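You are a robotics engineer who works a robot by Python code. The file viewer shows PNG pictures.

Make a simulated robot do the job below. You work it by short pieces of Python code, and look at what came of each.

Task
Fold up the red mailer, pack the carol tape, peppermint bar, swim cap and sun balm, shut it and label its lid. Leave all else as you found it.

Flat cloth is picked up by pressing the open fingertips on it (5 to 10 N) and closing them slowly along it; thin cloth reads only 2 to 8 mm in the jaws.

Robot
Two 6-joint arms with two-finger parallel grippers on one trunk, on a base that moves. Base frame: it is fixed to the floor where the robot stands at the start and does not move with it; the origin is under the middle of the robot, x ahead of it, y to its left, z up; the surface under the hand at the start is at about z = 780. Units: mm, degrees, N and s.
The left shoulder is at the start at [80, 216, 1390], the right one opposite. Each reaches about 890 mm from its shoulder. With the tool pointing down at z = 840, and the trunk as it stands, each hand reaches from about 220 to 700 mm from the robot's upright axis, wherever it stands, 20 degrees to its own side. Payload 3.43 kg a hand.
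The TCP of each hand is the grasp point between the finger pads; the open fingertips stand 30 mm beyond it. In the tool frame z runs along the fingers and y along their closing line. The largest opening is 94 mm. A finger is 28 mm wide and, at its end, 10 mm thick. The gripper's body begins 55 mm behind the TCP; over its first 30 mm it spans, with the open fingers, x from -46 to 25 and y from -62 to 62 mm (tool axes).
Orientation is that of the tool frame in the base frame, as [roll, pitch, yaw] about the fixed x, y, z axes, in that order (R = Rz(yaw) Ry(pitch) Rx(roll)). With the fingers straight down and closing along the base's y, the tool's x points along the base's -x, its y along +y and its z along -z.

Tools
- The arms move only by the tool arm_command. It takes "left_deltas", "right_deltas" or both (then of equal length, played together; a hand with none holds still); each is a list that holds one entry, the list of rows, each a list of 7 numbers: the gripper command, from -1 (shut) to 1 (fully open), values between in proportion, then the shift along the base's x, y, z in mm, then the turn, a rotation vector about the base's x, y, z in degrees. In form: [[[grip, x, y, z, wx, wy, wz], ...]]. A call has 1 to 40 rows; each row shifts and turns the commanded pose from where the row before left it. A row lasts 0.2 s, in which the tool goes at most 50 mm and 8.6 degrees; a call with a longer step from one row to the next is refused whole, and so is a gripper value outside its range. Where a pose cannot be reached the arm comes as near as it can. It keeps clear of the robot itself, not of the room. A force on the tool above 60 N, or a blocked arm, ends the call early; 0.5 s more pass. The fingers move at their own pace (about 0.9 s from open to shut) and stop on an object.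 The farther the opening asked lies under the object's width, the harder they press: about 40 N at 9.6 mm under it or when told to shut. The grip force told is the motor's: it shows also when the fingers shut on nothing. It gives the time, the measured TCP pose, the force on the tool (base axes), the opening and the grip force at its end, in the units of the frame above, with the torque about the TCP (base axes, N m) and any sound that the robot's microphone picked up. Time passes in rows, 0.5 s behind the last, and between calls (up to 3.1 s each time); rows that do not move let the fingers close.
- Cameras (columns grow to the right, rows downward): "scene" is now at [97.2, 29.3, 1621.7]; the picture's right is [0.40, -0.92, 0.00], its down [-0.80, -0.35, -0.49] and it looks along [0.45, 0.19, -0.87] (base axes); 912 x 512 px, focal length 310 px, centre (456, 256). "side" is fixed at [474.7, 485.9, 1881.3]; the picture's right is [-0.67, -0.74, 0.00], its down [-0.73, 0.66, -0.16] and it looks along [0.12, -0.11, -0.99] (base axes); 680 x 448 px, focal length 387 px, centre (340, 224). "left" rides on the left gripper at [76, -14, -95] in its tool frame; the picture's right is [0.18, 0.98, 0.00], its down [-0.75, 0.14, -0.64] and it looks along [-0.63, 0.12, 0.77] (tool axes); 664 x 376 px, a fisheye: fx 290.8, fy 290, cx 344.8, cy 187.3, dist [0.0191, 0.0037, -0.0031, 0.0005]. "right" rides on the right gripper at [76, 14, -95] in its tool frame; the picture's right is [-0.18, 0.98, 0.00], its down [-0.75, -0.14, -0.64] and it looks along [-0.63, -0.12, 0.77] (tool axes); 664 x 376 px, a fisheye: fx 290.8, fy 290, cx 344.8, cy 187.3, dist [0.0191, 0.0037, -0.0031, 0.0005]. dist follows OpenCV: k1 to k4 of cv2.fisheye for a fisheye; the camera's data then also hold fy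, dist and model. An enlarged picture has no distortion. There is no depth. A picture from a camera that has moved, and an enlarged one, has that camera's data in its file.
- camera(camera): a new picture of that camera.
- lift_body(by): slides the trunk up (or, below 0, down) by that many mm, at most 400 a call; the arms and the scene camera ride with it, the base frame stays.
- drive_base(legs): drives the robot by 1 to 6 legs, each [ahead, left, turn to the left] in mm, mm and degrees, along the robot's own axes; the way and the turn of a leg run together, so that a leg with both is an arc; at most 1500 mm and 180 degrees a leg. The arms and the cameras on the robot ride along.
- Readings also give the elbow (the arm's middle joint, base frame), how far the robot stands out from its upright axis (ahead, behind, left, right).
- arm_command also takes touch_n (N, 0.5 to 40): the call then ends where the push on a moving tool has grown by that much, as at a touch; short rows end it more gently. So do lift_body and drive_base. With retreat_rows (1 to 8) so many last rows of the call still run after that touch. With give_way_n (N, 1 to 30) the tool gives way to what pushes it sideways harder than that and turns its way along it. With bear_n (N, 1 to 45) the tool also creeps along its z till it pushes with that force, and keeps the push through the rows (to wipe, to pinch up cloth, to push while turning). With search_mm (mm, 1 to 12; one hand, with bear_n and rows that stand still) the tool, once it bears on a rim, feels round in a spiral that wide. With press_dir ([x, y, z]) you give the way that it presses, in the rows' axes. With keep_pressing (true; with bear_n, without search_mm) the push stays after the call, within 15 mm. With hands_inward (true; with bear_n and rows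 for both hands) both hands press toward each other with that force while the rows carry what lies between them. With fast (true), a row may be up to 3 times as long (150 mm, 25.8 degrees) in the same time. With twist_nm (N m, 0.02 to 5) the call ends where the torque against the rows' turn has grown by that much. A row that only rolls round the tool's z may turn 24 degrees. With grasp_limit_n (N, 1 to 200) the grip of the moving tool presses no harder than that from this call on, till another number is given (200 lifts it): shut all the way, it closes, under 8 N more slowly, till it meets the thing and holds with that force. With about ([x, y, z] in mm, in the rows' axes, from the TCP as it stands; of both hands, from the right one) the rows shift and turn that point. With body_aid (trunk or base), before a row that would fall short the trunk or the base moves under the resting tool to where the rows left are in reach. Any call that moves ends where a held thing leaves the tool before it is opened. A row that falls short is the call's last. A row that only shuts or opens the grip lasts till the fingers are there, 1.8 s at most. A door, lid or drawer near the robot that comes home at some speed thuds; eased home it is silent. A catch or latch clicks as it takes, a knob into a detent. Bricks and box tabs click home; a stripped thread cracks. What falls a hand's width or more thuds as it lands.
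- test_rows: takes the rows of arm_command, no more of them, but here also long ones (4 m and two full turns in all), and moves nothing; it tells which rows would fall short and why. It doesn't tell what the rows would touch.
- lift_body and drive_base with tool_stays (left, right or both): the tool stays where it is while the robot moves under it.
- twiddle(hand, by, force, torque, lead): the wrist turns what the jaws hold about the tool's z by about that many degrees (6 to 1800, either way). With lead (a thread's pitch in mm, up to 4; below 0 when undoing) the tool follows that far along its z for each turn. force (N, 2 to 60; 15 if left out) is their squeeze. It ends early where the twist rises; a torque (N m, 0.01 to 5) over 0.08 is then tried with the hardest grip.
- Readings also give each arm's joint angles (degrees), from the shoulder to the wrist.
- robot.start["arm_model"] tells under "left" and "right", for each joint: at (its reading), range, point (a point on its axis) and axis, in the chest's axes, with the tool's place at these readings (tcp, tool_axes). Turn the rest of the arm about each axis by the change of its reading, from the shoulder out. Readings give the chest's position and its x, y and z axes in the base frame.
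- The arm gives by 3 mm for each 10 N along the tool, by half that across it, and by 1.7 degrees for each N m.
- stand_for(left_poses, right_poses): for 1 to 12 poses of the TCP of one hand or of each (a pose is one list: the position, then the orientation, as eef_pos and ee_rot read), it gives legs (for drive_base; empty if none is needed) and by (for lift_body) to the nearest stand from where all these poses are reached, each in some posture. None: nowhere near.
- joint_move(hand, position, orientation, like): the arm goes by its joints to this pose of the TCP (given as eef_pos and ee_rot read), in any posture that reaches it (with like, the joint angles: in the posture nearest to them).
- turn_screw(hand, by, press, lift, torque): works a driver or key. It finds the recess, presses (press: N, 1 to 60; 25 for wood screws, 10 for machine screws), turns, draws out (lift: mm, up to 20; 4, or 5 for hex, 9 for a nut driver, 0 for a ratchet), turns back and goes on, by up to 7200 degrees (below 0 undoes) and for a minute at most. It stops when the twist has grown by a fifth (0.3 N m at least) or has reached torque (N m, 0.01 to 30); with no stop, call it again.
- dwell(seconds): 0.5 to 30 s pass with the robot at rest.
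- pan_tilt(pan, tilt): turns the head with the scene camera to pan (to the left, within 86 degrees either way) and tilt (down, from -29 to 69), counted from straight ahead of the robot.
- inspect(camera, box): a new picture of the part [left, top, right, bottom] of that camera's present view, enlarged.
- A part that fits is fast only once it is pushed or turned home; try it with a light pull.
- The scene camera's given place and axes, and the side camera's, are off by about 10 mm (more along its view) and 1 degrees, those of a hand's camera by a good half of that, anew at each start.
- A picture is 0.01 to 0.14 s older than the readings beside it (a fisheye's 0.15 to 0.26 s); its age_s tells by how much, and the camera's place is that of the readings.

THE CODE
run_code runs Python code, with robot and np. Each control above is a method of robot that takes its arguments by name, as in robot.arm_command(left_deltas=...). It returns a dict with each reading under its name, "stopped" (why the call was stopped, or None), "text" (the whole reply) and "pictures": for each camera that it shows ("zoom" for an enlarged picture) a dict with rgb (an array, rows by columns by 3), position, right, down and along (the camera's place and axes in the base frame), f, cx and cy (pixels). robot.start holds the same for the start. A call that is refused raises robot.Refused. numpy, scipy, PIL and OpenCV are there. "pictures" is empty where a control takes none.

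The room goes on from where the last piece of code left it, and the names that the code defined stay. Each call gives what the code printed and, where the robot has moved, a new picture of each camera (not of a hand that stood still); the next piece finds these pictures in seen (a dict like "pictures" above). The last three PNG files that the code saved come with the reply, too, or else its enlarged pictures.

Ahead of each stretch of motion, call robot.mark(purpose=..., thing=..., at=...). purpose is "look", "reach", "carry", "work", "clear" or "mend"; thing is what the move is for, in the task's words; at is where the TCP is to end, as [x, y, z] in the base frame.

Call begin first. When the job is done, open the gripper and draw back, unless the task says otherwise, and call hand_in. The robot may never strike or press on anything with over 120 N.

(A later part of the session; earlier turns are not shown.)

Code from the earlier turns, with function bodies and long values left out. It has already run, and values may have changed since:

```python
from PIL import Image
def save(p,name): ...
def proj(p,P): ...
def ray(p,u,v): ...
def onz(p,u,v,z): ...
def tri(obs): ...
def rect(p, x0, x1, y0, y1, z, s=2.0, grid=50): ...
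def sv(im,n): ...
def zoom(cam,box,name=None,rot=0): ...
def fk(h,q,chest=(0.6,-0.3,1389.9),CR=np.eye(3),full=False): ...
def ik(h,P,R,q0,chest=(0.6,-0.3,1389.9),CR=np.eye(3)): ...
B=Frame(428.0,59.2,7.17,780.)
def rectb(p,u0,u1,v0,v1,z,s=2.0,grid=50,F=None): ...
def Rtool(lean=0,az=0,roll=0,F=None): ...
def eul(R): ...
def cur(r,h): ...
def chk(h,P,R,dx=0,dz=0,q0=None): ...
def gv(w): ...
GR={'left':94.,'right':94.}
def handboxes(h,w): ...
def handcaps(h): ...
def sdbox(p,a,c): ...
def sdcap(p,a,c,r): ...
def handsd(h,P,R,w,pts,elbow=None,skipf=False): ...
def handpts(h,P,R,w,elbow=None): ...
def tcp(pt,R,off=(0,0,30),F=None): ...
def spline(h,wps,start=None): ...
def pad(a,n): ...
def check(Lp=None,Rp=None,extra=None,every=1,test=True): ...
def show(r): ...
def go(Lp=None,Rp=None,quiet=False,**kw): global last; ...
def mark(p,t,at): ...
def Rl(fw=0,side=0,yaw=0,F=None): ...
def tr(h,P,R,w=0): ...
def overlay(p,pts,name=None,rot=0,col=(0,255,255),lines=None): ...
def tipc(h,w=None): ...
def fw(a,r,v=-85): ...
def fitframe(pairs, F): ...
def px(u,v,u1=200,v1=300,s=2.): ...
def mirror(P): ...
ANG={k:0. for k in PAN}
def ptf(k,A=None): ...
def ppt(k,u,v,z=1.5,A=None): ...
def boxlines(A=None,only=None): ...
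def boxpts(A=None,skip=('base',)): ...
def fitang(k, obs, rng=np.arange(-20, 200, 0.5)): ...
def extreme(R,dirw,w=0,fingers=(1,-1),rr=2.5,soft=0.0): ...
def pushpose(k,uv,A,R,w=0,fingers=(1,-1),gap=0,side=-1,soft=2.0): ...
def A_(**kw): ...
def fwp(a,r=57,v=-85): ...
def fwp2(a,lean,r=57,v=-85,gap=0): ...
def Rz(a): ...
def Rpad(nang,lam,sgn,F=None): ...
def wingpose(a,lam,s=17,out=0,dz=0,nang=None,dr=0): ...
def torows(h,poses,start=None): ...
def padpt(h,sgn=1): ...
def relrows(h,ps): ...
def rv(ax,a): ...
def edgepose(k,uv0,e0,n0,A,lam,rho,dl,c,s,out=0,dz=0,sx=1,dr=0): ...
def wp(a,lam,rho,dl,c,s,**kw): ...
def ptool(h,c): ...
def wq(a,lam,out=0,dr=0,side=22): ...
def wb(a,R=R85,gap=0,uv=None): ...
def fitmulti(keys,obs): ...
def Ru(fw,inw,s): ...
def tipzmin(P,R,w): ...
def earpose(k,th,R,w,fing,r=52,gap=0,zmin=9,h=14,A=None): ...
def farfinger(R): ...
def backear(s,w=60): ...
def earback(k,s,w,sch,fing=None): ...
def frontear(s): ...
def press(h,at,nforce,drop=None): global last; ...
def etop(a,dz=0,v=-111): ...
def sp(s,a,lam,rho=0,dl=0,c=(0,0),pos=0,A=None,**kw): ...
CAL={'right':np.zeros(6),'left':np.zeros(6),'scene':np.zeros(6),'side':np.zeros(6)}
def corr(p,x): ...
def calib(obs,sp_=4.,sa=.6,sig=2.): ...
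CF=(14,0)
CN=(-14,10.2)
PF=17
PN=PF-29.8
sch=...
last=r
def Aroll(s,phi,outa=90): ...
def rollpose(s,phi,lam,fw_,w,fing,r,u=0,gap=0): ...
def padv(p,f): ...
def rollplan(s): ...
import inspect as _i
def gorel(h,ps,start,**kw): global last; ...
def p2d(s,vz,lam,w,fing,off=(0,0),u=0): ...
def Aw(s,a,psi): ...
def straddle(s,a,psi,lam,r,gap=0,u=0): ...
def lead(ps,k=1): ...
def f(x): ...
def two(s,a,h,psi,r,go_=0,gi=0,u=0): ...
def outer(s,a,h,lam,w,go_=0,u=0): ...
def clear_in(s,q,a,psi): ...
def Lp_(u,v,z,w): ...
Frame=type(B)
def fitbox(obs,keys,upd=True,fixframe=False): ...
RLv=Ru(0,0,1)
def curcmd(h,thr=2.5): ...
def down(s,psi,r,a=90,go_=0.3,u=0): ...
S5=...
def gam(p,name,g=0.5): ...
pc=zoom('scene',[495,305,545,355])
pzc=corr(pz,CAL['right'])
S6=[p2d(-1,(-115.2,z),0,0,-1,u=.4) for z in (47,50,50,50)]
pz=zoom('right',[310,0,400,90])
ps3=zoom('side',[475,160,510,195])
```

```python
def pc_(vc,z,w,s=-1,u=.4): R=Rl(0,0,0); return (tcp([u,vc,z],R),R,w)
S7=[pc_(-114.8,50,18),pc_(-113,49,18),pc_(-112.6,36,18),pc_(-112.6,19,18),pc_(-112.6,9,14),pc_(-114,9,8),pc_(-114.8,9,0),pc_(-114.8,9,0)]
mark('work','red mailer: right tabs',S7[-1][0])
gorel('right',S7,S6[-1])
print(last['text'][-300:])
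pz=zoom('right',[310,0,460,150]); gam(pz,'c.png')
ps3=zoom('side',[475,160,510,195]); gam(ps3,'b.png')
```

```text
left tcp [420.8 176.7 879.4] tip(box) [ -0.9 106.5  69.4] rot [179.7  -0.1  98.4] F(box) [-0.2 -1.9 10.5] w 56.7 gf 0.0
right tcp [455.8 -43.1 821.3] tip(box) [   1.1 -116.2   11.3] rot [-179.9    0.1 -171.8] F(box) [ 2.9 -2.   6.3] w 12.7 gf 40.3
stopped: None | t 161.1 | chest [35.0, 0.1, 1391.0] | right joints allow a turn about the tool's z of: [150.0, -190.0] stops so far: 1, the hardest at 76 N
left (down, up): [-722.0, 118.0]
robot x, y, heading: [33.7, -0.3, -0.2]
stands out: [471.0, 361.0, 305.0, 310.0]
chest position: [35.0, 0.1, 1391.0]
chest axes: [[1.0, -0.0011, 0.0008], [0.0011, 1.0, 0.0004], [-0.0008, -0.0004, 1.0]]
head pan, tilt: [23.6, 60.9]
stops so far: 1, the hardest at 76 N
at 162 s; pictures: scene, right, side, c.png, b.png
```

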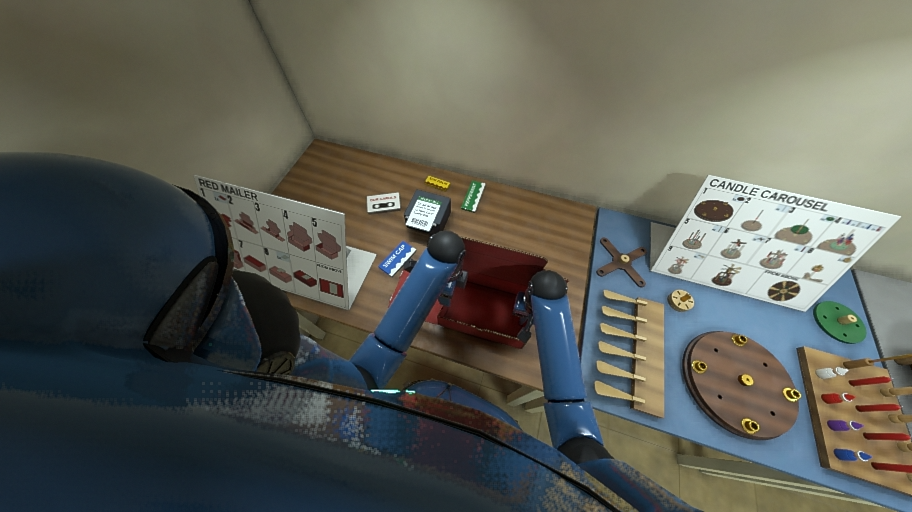

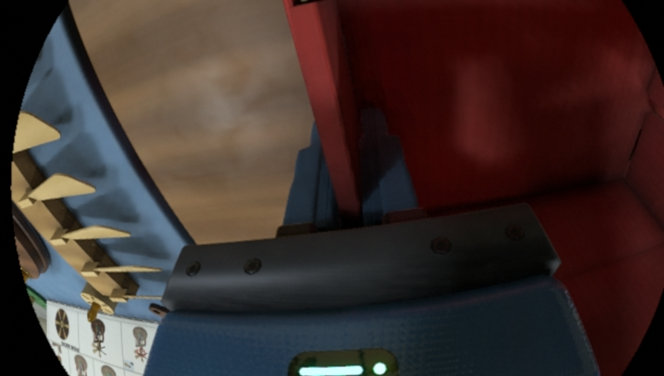

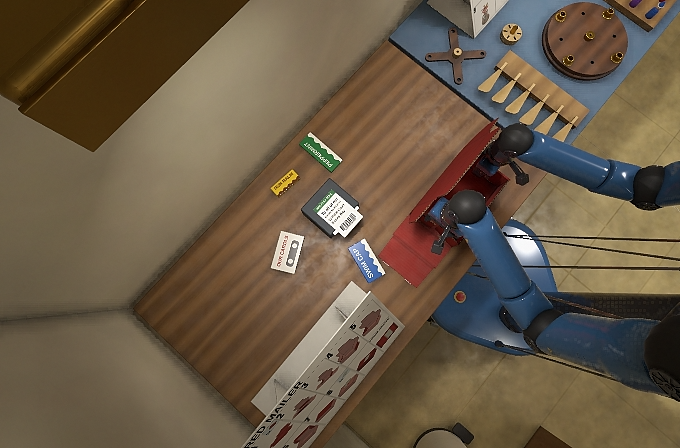

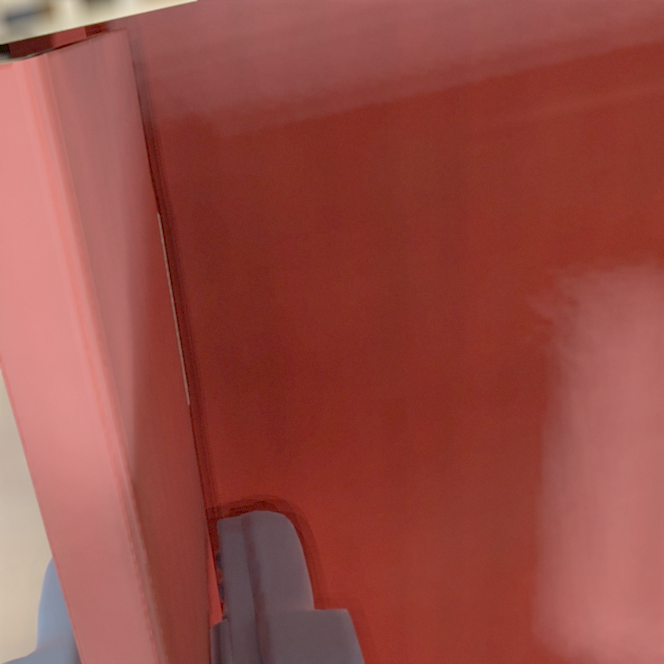

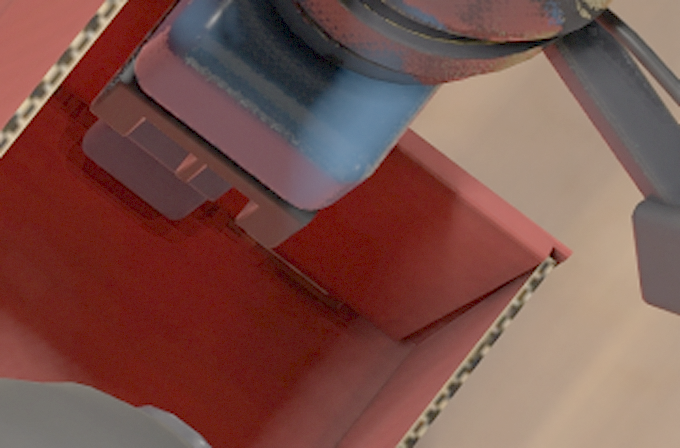

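```python
for q in [(275,255),(330,295),(403,340)]: print(B.b(onz(ps3,*q,785)))
pzc=corr(pz,CAL['right'])
for q in [(159,214),(188,404)]: print(B.b(onz(pzc,*q,785)))
pz2=zoom('right',[325,35,385,95]); gam(pz2,'c.png',.45)
pz3=zoom('right',[290,90,420,230]); gam(pz3,'a.png',.5)
pl=zoom('left',[200,150,460,260]); gam(pl,'b.png',.5)
print([l for l in last['text'].split('\n') if 'ound' in l or 'click' in l])
```

```text
[ -37.6 -108.2    5. ]
[ -52.8 -108.6    5. ]
[ -71.8 -110.6    5. ]
[ -50.2 -110.     5. ]
[ -27.3 -110.     5. ]
[]
at 162 s; pictures: c.png, a.png, b.png
```

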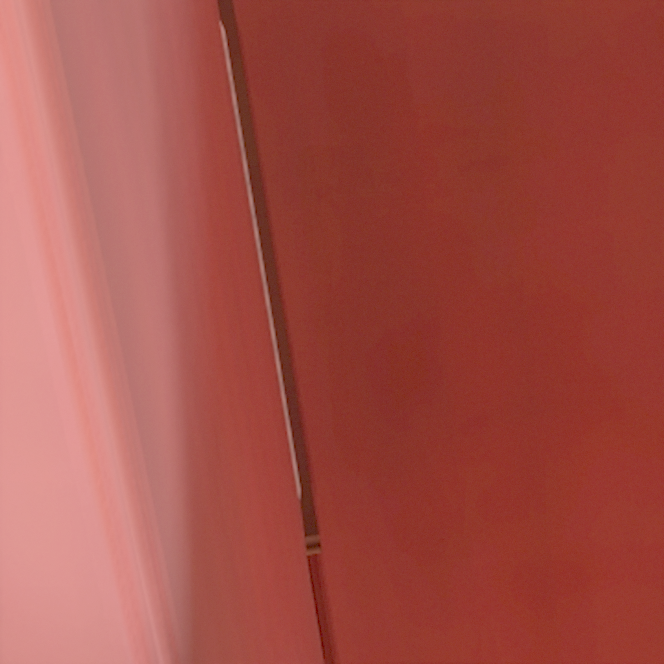

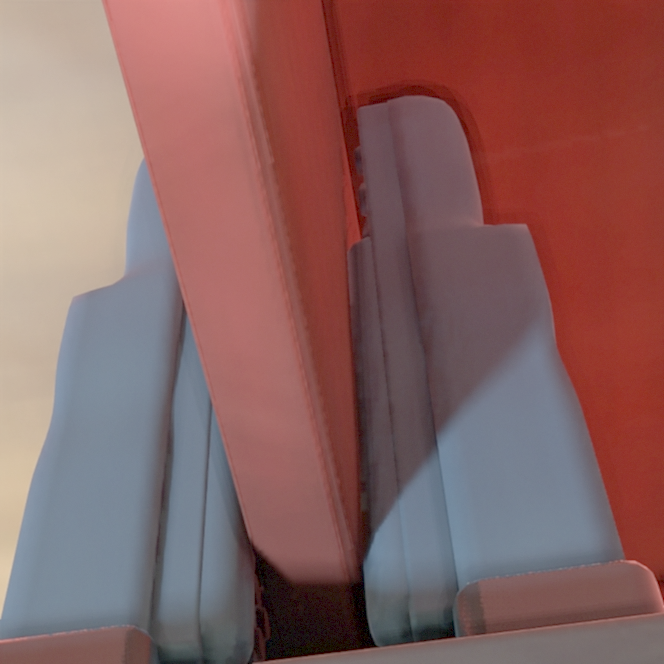

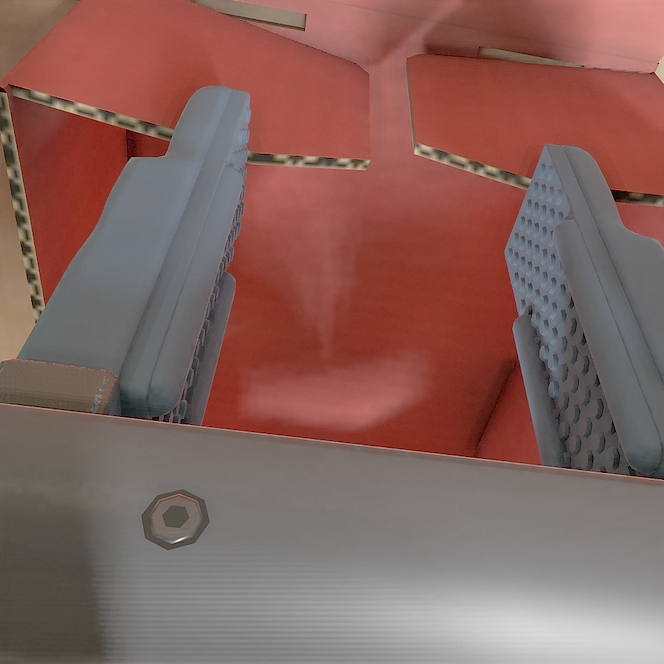

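```python
S8=[pc_(-114.8,z,9.3) for z in (9,6,2,-2,-5,-7)]
gorel('right',S8,S7[-1])
print([l for l in last['text'].split('\n') if 'ound' in l or 'click' in l])
pz2=zoom('right',[310,20,400,110]); gam(pz2,'c.png',.45)
ps3=zoom('side',[475,160,510,195]); gam(ps3,'b.png')
```

```text
left tcp [420.5 176.5 879.4] tip(box) [ -1.1 106.4  69.4] rot [179.6  -0.2  98.4] F(box) [2.9 1.4 9. ] w 56.7 gf 0.0
right tcp [455.8 -45.  813. ] tip(box) [   1.  -118.1    3. ] rot [-179.9    0.4 -171.7] F(box) [-2.  -6.  24.7] w 13.2 gf 14.9
stopped: None | t 163.4 | chest [31.1, -1.4, 1390.8] | right joints allow a turn about the tool's z of: [150.0, -190.0] stops so far: 1, the hardest at 76 N
[]
at 163 s; pictures: scene, right, side, c.png, b.png
```

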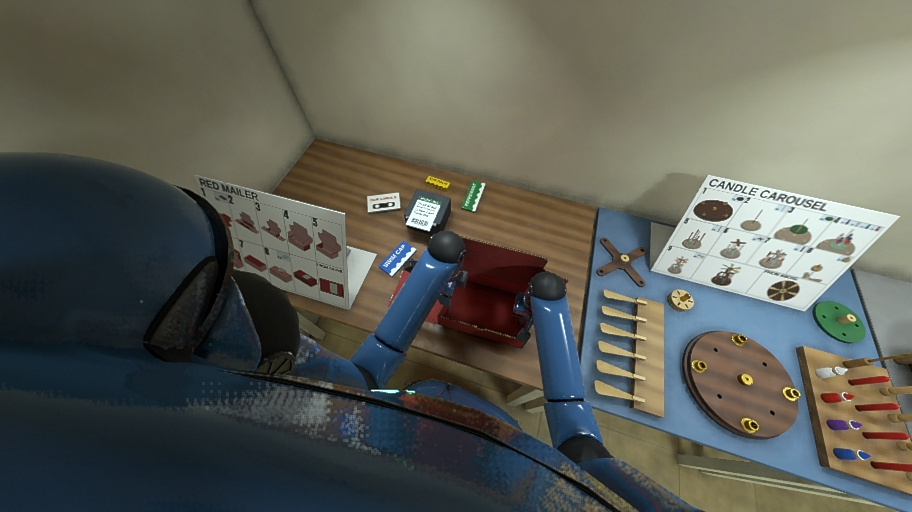

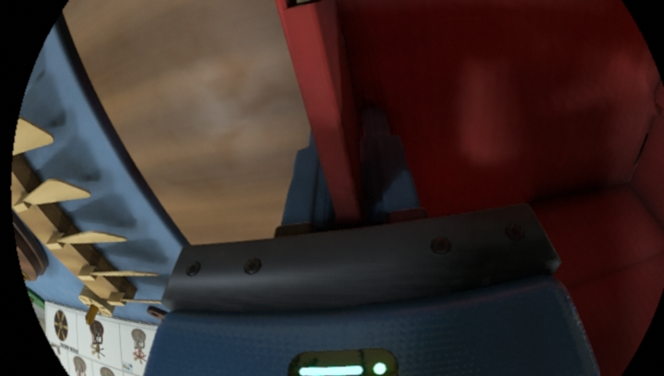

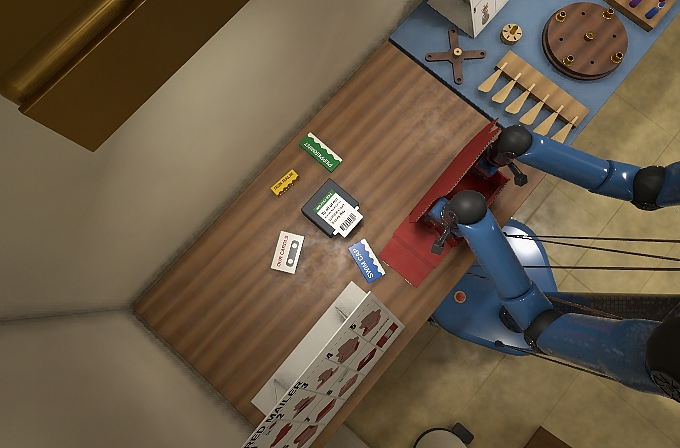

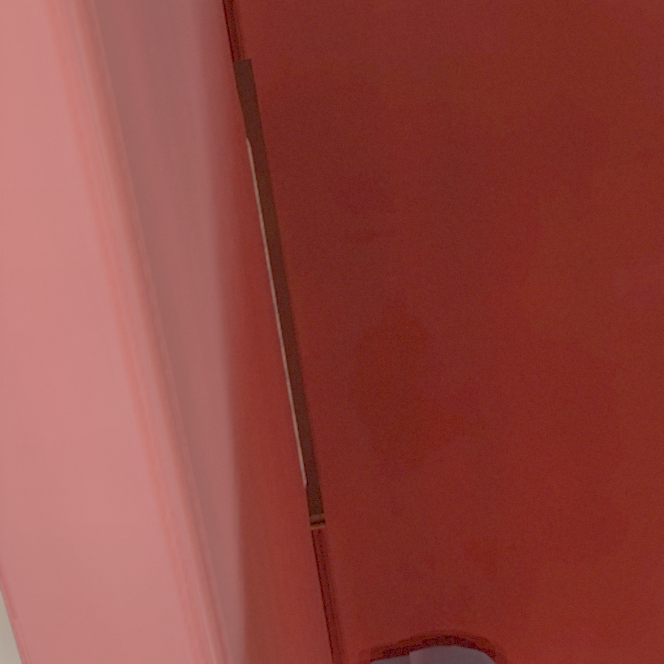

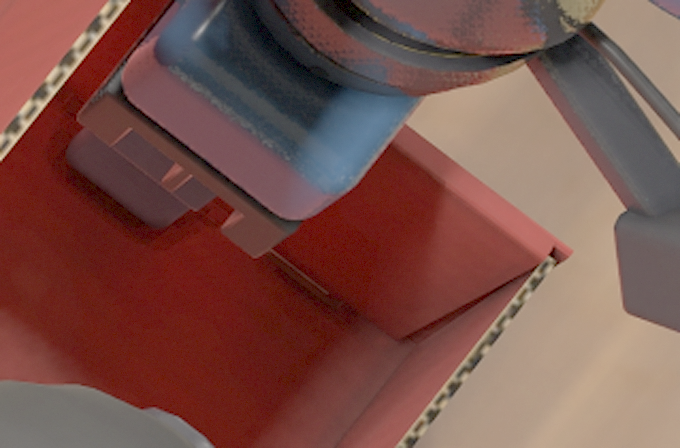

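```python
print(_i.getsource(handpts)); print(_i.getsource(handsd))
try: print(HB)
except Exception as e: print(e)
def pp_(u,vc,zc,al,w):
    """tip centre at u; lowest tip corner at zc; pitched by al (tip forward)"""
    R=Rl(al,0,0); return (tcp([u,vc,zc+14*np.sin(np.radians(abs(al)))],R),R,w)
S9=[pp_(2,-115,8,2,14.5),pp_(7,-115,14,10,14.5),pp_(12,-115,16,18,14.5),pp_(17,-115,16,26,14.5),pp_(22,-115,15,33,10),pp_(22,-115,12,33,10)]
bp=boxpts(Aw(-1,90,270))
check(None,S9+[pp_(22,-115,7,33,10)],extra={k:bp[k] for k in ('front','back','lid','flap','wingR','stripR')})
```

```text
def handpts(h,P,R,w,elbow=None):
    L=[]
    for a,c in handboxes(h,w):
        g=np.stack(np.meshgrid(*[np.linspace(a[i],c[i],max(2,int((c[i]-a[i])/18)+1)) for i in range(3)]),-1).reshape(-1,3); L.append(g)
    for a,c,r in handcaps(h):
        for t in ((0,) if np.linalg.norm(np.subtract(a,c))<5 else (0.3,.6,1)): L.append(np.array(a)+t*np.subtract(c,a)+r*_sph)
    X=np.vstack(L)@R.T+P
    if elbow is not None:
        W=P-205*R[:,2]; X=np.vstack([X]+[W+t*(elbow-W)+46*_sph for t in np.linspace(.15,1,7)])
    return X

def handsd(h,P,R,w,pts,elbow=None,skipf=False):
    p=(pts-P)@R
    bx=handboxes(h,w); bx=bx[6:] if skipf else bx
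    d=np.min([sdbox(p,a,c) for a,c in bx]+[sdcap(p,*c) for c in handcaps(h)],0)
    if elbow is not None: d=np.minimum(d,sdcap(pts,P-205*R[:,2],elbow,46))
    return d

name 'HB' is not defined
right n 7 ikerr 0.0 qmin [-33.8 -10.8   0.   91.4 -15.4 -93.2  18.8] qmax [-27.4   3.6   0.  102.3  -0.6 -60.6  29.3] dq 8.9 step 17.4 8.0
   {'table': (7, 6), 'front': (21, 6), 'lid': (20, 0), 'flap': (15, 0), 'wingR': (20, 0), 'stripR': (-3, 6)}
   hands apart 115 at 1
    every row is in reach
at 163 s; pictures: scene, side
```

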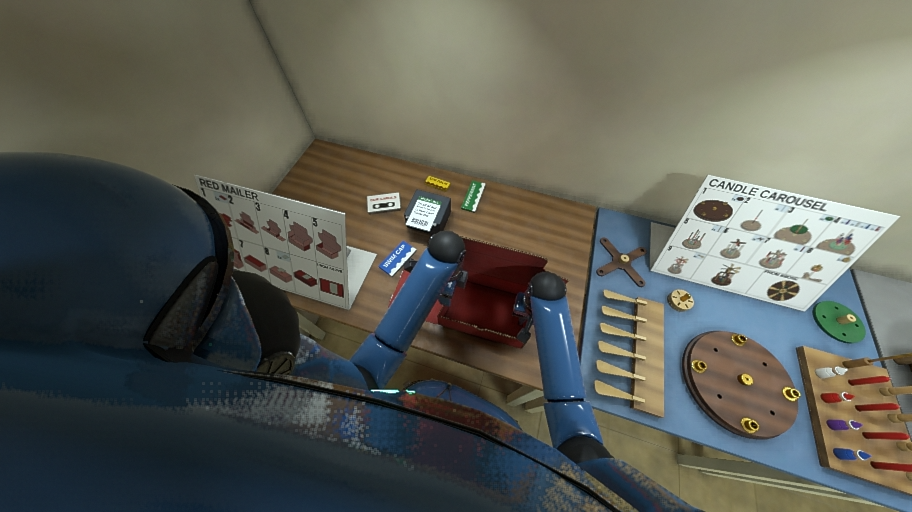

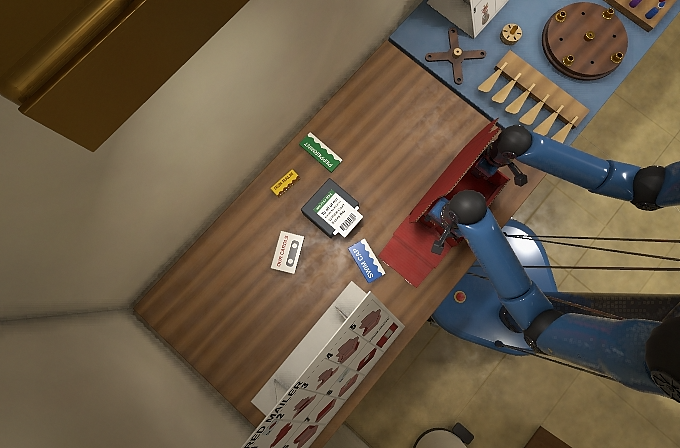

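```python
S9=[pp_(2,-115.5,8,2,15),pp_(7,-116,14,10,15),pp_(12,-116,16,18,15),pp_(17,-116,17,26,15),pp_(22,-116,16,33,10),pp_(22,-116,14,33,10)]
mark('work','red mailer: right tabs',S9[-1][0])
gorel('right',S9,S8[-1])
pz2=zoom('right',[200,0,480,280]); gam(pz2,'c.png',.6)
ps3=zoom('side',[465,140,525,200]); gam(ps3,'b.png',.6)
```

```text
left tcp [422.1 176.6 879.1] tip(box) [  0.5 106.2  69.1] rot [179.6  -0.1  98.4] F(box) [ 2.7 -0.2 10.4] w 56.6 gf 0.0
right tcp [459.4 -43.4 830.7] tip(box) [  20.9 -116.8   25.5] rot [ 179.6   33.  -171.7] F(box) [-2.8 -3.4  6.1] w 13.8 gf 13.9
stopped: None | t 164.8 | chest [32.9, -1.5, 1390.9] | right joints allow a turn about the tool's z of: [140.0, -200.0] stops so far: 1, the hardest at 76 N
at 165 s; pictures: scene, right, side, c.png, b.png
```

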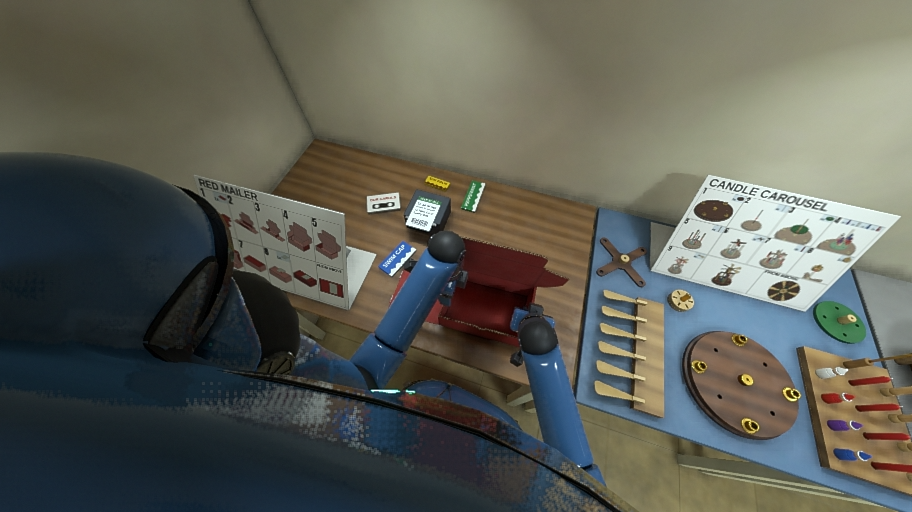

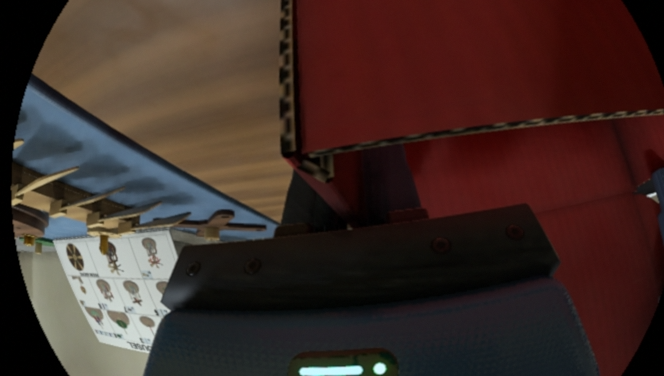

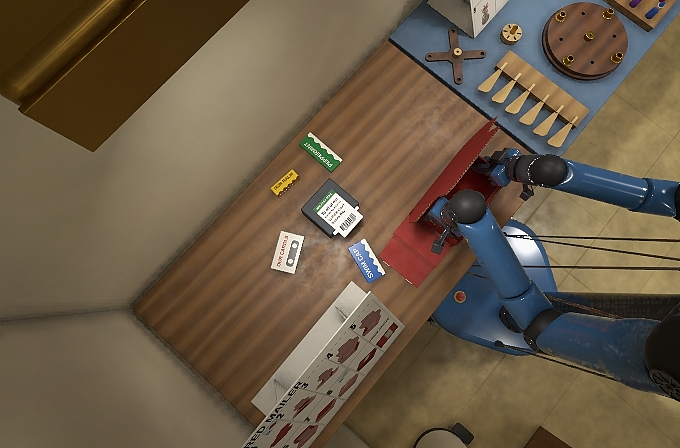

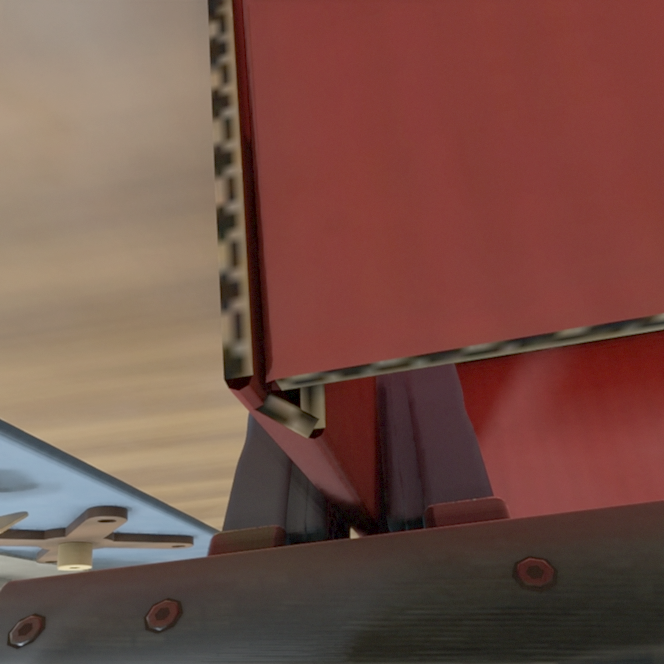

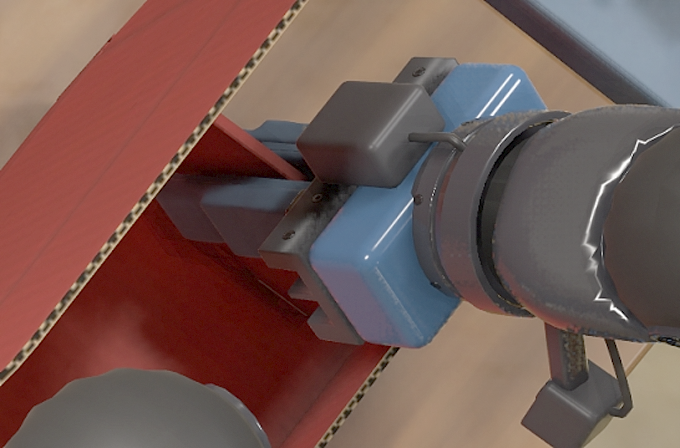

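```python
S10=[pp_(22,-116,z,33,10) for z in (10,6,2,-2,-5)]
gorel('right',S10,S9[-1])
print([l for l in last['text'].split('\n') if 'ound' in l or 'click' in l])
pz2=zoom('right',[200,0,480,280]); gam(pz2,'c.png',.6)
```

```text
left tcp [422.  176.6 879. ] tip(box) [  0.5 106.2  69. ] rot [179.3  -0.1  98.5] F(box) [ 4.   0.3 11.9] w 56.4 gf 0.0
right tcp [460.1 -43.4 821.9] tip(box) [  21.5 -117.1   16.6] rot [ 179.7   32.6 -172.2] F(box) [-1.  -9.8 31.4] w 13.9 gf 14.2
stopped: None | t 166.4 | chest [32.2, -2.0, 1390.8] | right joints allow a turn about the tool's z of: [140.0, -200.0] heard: click, click stops so far: 1, the hardest at 76 N
['heard: click, click']
at 166 s; pictures: scene, right, side, c.png
```

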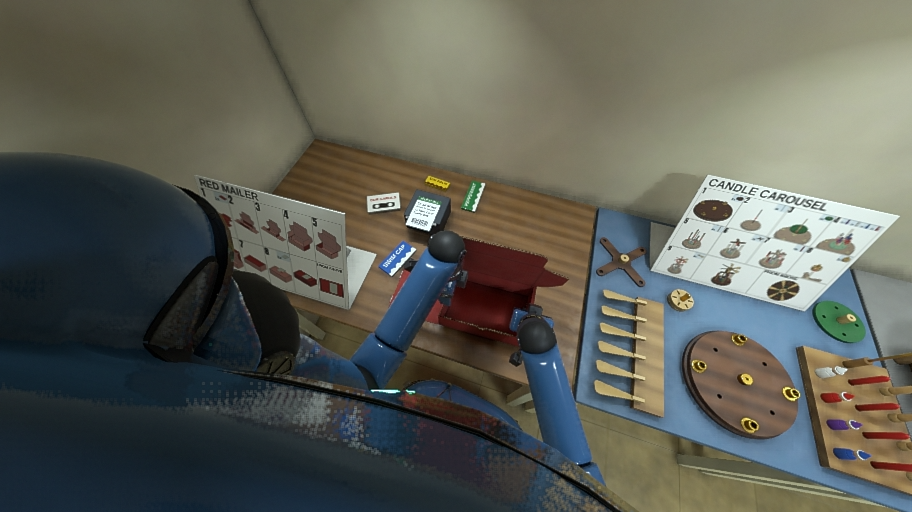

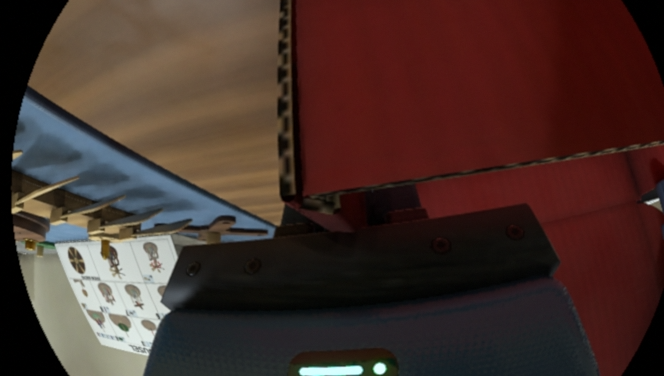

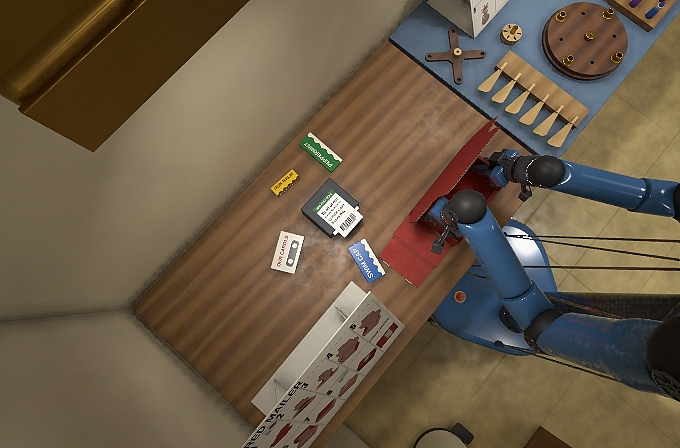

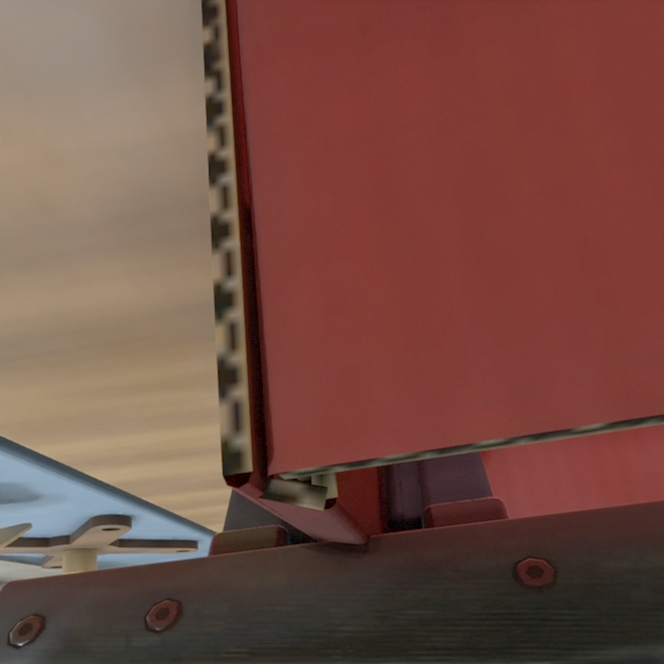

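```python
ANG.update(outR=90,stripR=80,inR=100,front=86,back=86,feL=98,beL=98)
B0=(B.o.copy(),B.yaw); SH=-70
def shiftB(dv): 
    o=B0[0]+Frame(B0[0][0],B0[0][1],B0[1]).R@[0,dv,0]; B.set(o[0],o[1],B0[1])
shiftB(0)
Rr=[pp_(22,-116,4,33,10),pp_(22,-116.5,10,33,10),pp_(22,-116.5,10,33,10)]+[pp_(22,-116.5+SH*t,10,33,w) for t,w in ((.15,10),(.5,10),(.85,10),(1,16))]
Lc=(cur(last,'left')[0],cur(last,'left')[1],57)
l1=[(tcp([0,107,80],RLv),RLv,57),(tcp([-3,112,100],RLv),RLv,60)]
shiftB(SH)
def rh(u,vo,z,al,w,lam=0):
    R=Rl(al,lam,0); return (B.w([u,vo,z+14*np.sin(np.radians(abs(al)))])-R@[0,-w/2,30],R,w)
Rr+=[rh(19,-125,13,28,30),rh(14,-125,15,21,50),rh(8,-125,15,13,70),rh(3,-124,13,6,88,-1),rh(0,-123,10,0,94,-2)]
Rr=Rr[:7]+lead(Rr[7:])
hov=sp(1,0,2.8,0,.5,(0,0),0,out=9,dz=14)
Ll=l1+spline('left',[(tcp([-12,205,95],Rl(0,0,55)),Rl(0,0,55),75,4),(hov[0]+[0,0,35],hov[1],94,6),(hov[0],hov[1],94,3)],start=l1[-1])
def ex(i):
    shiftB(SH*np.interp(i,[2,3,4,5,6],[0,.15,.5,.85,1])); bp=boxpts(); shiftB(SH)
    return {k:bp[k] for k in ('front','back','lid','flap','wingL','wingR','feL','beL')}
check(Ll,Rr,extra=ex); print(len(Ll),len(Rr))
print(np.round(torows('right',Rr,start=S10[-1]),1))
```

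```text
left n 15 ikerr 0.0 qmin [  -6.6   -9.     0.   106.     0.1 -112.6  -75.4] qmax [  5.4  -6.    0.  119.8   2.9 -97.   65.6] dq 35.8 step 20.8 36.2
   {'table': (13, 14), 'cap': (34, 14), 'lid': (15, 0), 'flap': (14, 0), 'wingL': (15, 2), 'feL': (8, 0), 'beL': (8, 0)}
right n 12 ikerr 0.0 qmin [-33.8 -14.4   0.   91.7 -15.5 -95.7  13.2] qmax [-19.8   3.3   0.  104.7  -1.9 -57.9  29.5] dq 9.4 step 24.5 8.0
   {'table': (4, 0), 'front': (15, 0), 'lid': (28, 14), 'flap': (25, 14), 'wingR': (30, 11)}
   hands apart 119 at 2
    every row is in reach
15 12
[[ -0.8   0.    0.    9.    0.    0.    0. ]
 [ -0.8   0.1  -0.5   6.    0.    0.    0. ]
 [ -0.8   0.    0.    0.    0.    0.    0. ]
 [ -0.8   1.6 -10.4   0.    0.    0.    0. ]
 [ -0.8   3.6 -24.2   0.    0.    0.    0. ]
 [ -0.8   3.6 -24.2   0.    0.    0.    0. ]
 [ -0.7   1.6 -10.4   0.    0.    0.    0. ]
 [  0.1  -1.7   6.3   3.3  -0.7   4.9   0. ]
 [  0.5  -3.1   9.6   2.   -1.    6.9   0. ]
 [  0.9  -3.5   9.6  -0.6  -1.2   7.9   0. ]
 [  1.   -2.8  10.2  -3.8  -2.    6.8  -0.2]
 [  1.   -0.6   4.5  -5.2  -1.9   5.8  -0.1]]
at 166 s; pictures: scene, side
```

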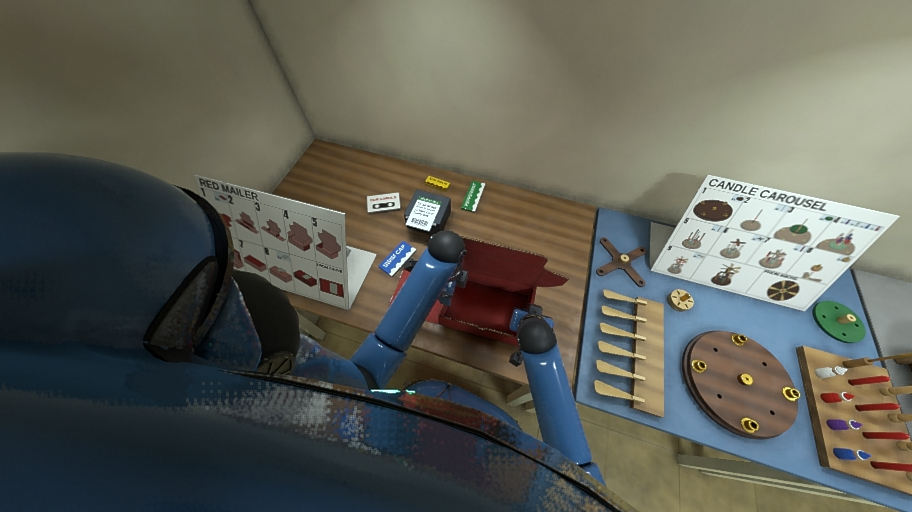

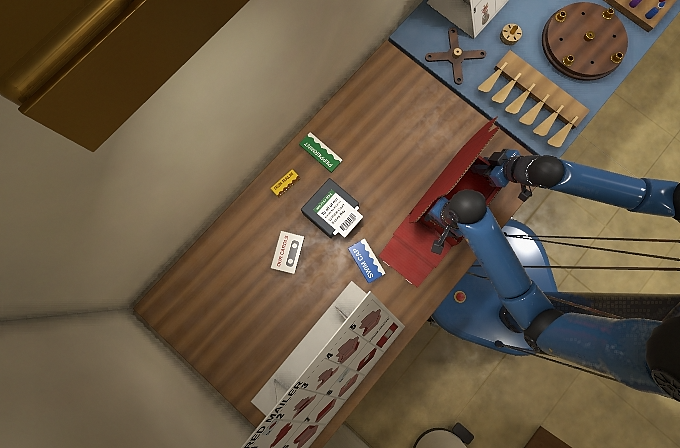

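```python
Ll=l1+spline('left',[(tcp([-12,200,98],Rl(0,0,-58)),Rl(0,0,-58),75,4),(tcp([-8,225,55],Rl(0,0,-20)),Rl(0,0,-20),90,5),(hov[0],hov[1],94,3)],start=l1[-1])
check(Ll,Rr,extra=ex)
n=max(len(Ll),len(Rr))
rowsL=torows('left',pad(Ll,n)); rowsR=torows('right',pad(Rr,n),start=S10[-1])
assert max(np.linalg.norm(np.array(rowsL)[:,4:],axis=1))<8.6
mark('carry','red mailer: slide it right for room; left hand to the left wall edge',Rr[-1][0])
last=robot.arm_command(left_deltas=[rowsL],right_deltas=[rowsR]); GR.update(left=94,right=94); show(last)
ps=zoom('side',[405,180,495,270],'a.png'); ps2=zoom('side',[440,100,560,210],'b.png')
```

```text
left n 14 ikerr 0.0 qmin [  -6.6   -9.5    0.   106.     0.1 -112.6  -75.4] qmax [  5.4  -6.    0.  120.1   2.9 -97.    3. ] dq 7.7 step 20.8 8.0
   {'table': (13, 13), 'cap': (34, 13), 'lid': (15, 0), 'flap': (14, 0), 'wingL': (15, 0), 'feL': (8, 0), 'beL': (8, 0)}
right n 12 ikerr 0.0 qmin [-33.8 -14.4   0.   91.7 -15.5 -95.7  13.2] qmax [-19.8   3.3   0.  104.7  -1.9 -57.9  29.5] dq 9.4 step 24.5 8.0
   {'table': (4, 0), 'front': (15, 0), 'lid': (28, 13), 'flap': (25, 13), 'wingR': (30, 11)}
   hands apart 120 at 0
    every row is in reach
left tcp [414.5 231.8 828. ] tip(box) [  0.9 230.1  18. ] rot [-176.7    0.  -172. ] F(box) [-0.1 -0.3 -1. ] w 94.1 gf 0.3
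right tcp [455.3 -73.3 817.7] tip(box) [ -3.8 -77.    7.7] rot [-177.9    0.1 -171.7] F(box) [ 0.1 -0.  -0.2] w 93.7 gf 0.0
stopped: None | t 170.3 | chest [35.9, -0.7, 1389.5] | left joints allow a turn about the tool's z of: [170.0, -160.0] right joints allow a turn about the tool's z of: [150.0, -180.0] stops so far: 1, the hardest at 76 N
at 170 s; pictures: scene, right, left, side, a.png, b.png
```

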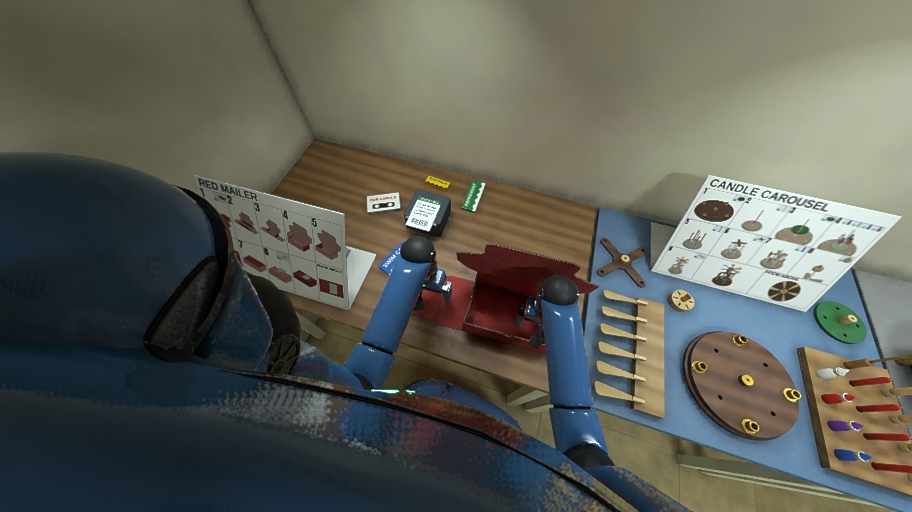

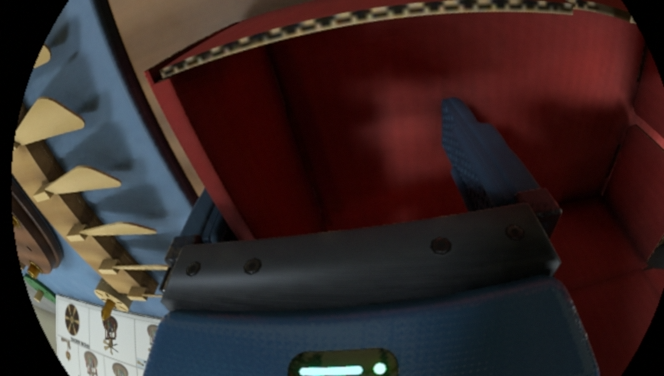

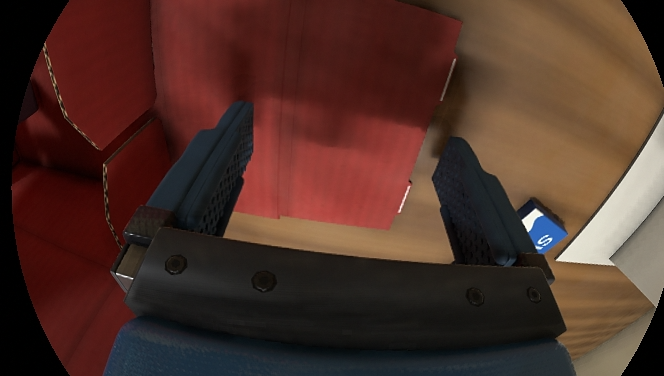

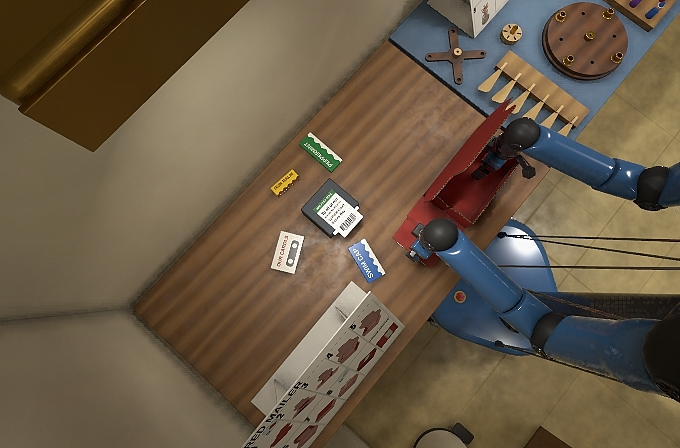

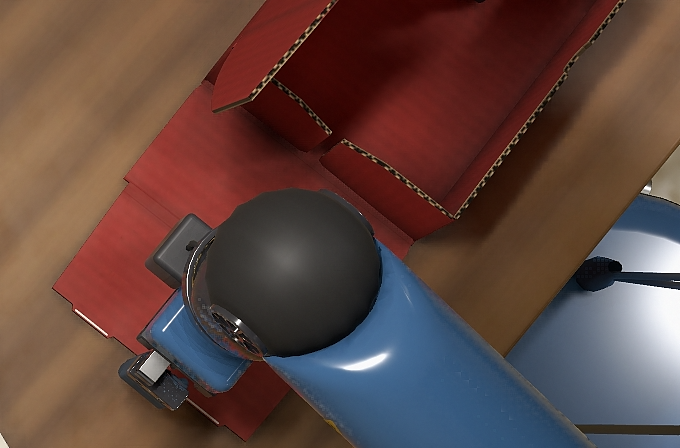

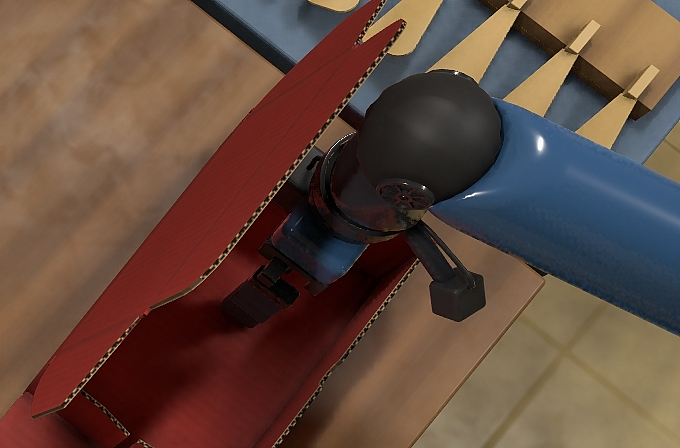

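```python
mark('work','red mailer: hold it down',cur(last,'right')[0]-[0,0,4])
press('right',[0,0,3],25,drop=1)
ps=zoom('side',[405,180,495,270],'a.png'); pl=zoom('left',[360,0,520,240],'b.png')
print(padpt('right',1),padpt('right',-1),padpt('left',1))
```

```text
left tcp [412.5 232.1 827.9] tip(box) [ -1.  230.7  17.9] rot [-176.7    0.1 -172. ] F(box) [-0.1 -0.1  0.5] w 94.1 gf 0.0
right tcp [456.5 -75.1 813.4] tip(box) [ -2.8 -78.    3.4] rot [-179.8    0.3 -171.7] F(box) [-3.  -3.2 24.3] w 93.3 gf 0.0
stopped: None | t 171.5 | chest [31.7, -0.7, 1390.4] | right joints allow a turn about the tool's z of: [150.0, -180.0] stops so far: 1, the hardest at 76 N
[ -2.6 -31.3   3.2] [  -3.  -124.6    3.6] [ -0.6 277.7  15.2]
at 172 s; pictures: scene, right, side, a.png, b.png
```

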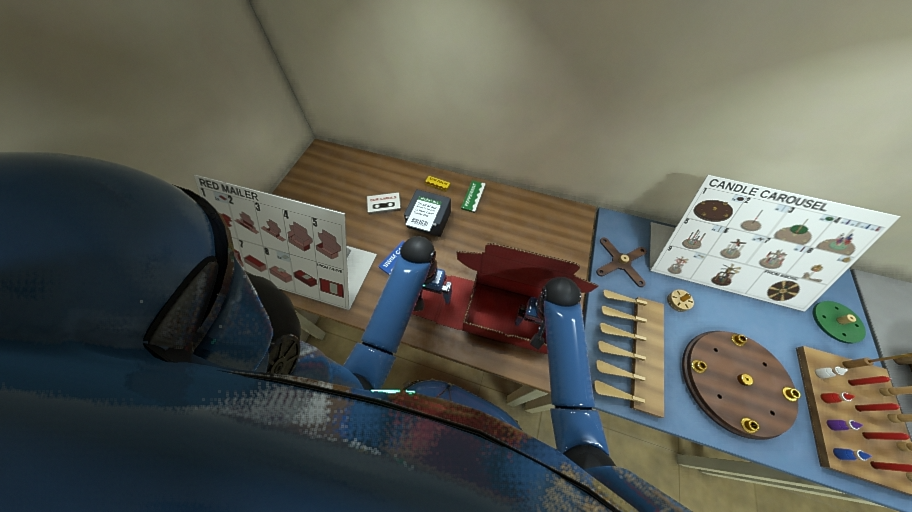

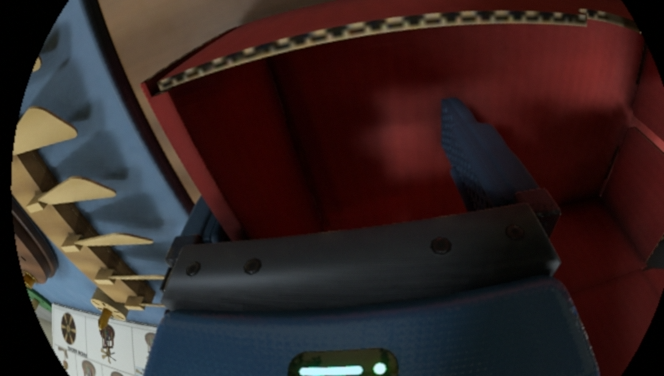

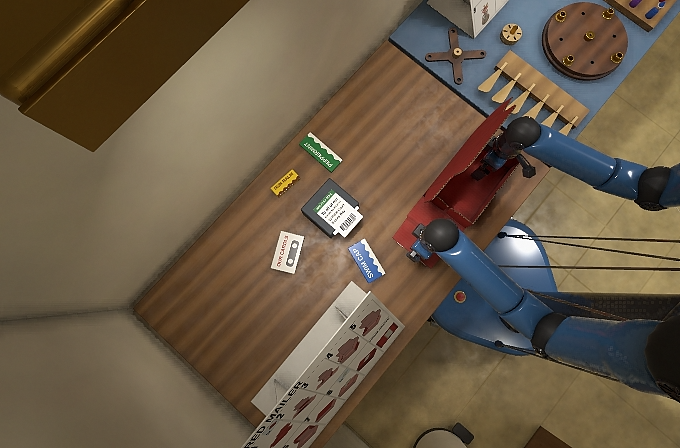

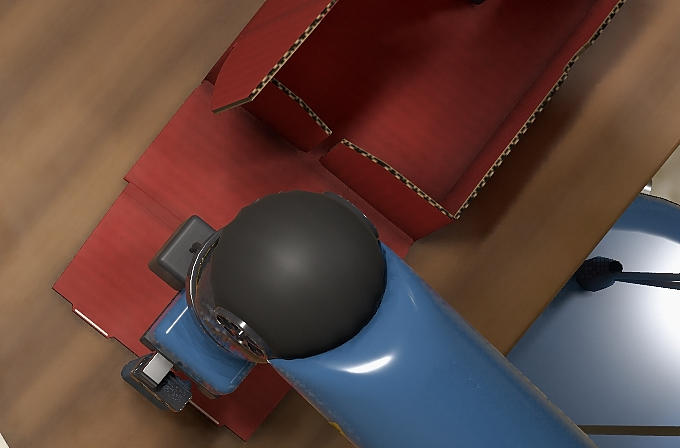

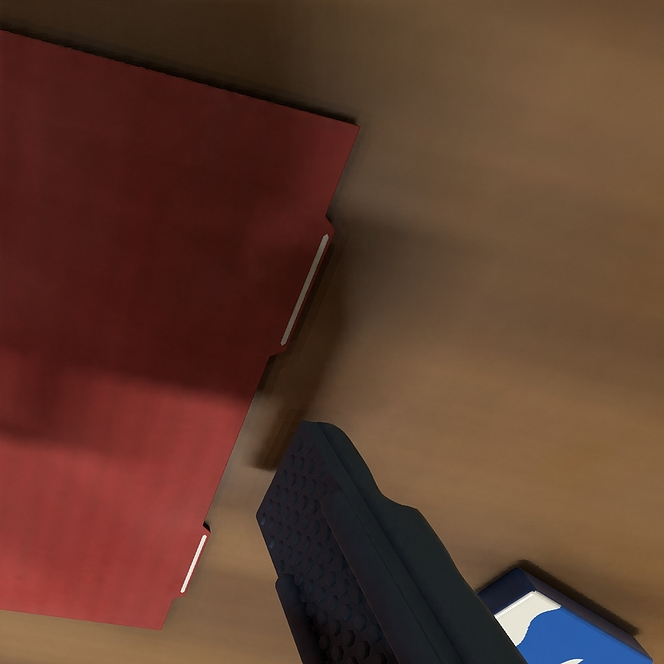

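```python
obs=[(ps,'inL',(69.5,268.5),3,(53,287)),(ps,'inL',(-69.5,268.5),3,(245,441)),(ps,'outL',(76.5,191),3,(124,178)),(ps,'outL',(-76.5,118),3,(414,241)),(ps,'outL',(76.5,118),3,(205,80)),
 (ps,'front',(-148,115),1.5,(455,218)),(ps,'feL',(-130,186),1.5,(343,140)),(ps,'beL',(130,186),1.5,(331,133)),(ps,'beL',(143,162),1.5,(301,102))]
fitbox(obs,['front','back','feL','beL'])
for q in [(358,126),(163,629),(270,357),(204,523)]: print(B.b(onz(pl,*q,783)))
print(padpt('left',1))
# left camera: where is the fingertip seen?
P,R=cur(last,'left')
for c in ([14,47,30],[-14,47,30]): print(proj(pl,P+R@c))
print(sch, CF,CN,PF,PN)
import linecache
ks=sorted([k for k in linecache.cache if k.startswith('code')],key=lambda k:int(k[4:]) if k[4:].isdigit() else 0)
print(ks[:5],ks[-5:],len(ks))
```

```text
shift(box) [4.  2.5] yaw 8.96 {'front': np.float64(91.4), 'back': np.float64(90.3), 'feL': np.float64(92.5), 'beL': np.float64(91.1)} res mm [ 0.1 -0.3  1.1 -0.6  1.  -1.2 -0.3  1.9 -2.   0.4 -0.  -0.1  0.1  0.1
 -0.3  0.   0.3 -0.1]
[-71.8 269.8   3. ]
[ 70.9 271.4   3. ]
[-25.9 270.7   3. ]
[ 24.8 270.9   3. ]
[ -2.4 275.2  15.2]
[284.8 421.6]
[240.6 515.8]
[(10, 8, -20, -3, 1.2, 0), (13, 12, -20, -3, 1.8, 0), (19, 17, -19, -3, 2.5, 0), (27, 21, -18, -3, 3, 0), (36, 23, -16, -3, 3.4, 0.3), (46, 22, -14, -2, 3.6, 1), (56, 20, -12, -2, 3.6, 2.5), (66, 17, -10, -1, 3.6, 5), (75, 14, -9, -1, 3.6, 8), (83, 12, -8, 0, 3.6, 10), (88, 11, -8, 0, 3.6, 11)] (14, 0) (-14, 10.2) 17 -12.8
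['code0', 'code1', 'code2', 'code3', 'code4'] ['code128', 'code129', 'code130', 'code131', 'code132'] 133
at 172 s; pictures: none, as the robot has not moved
```

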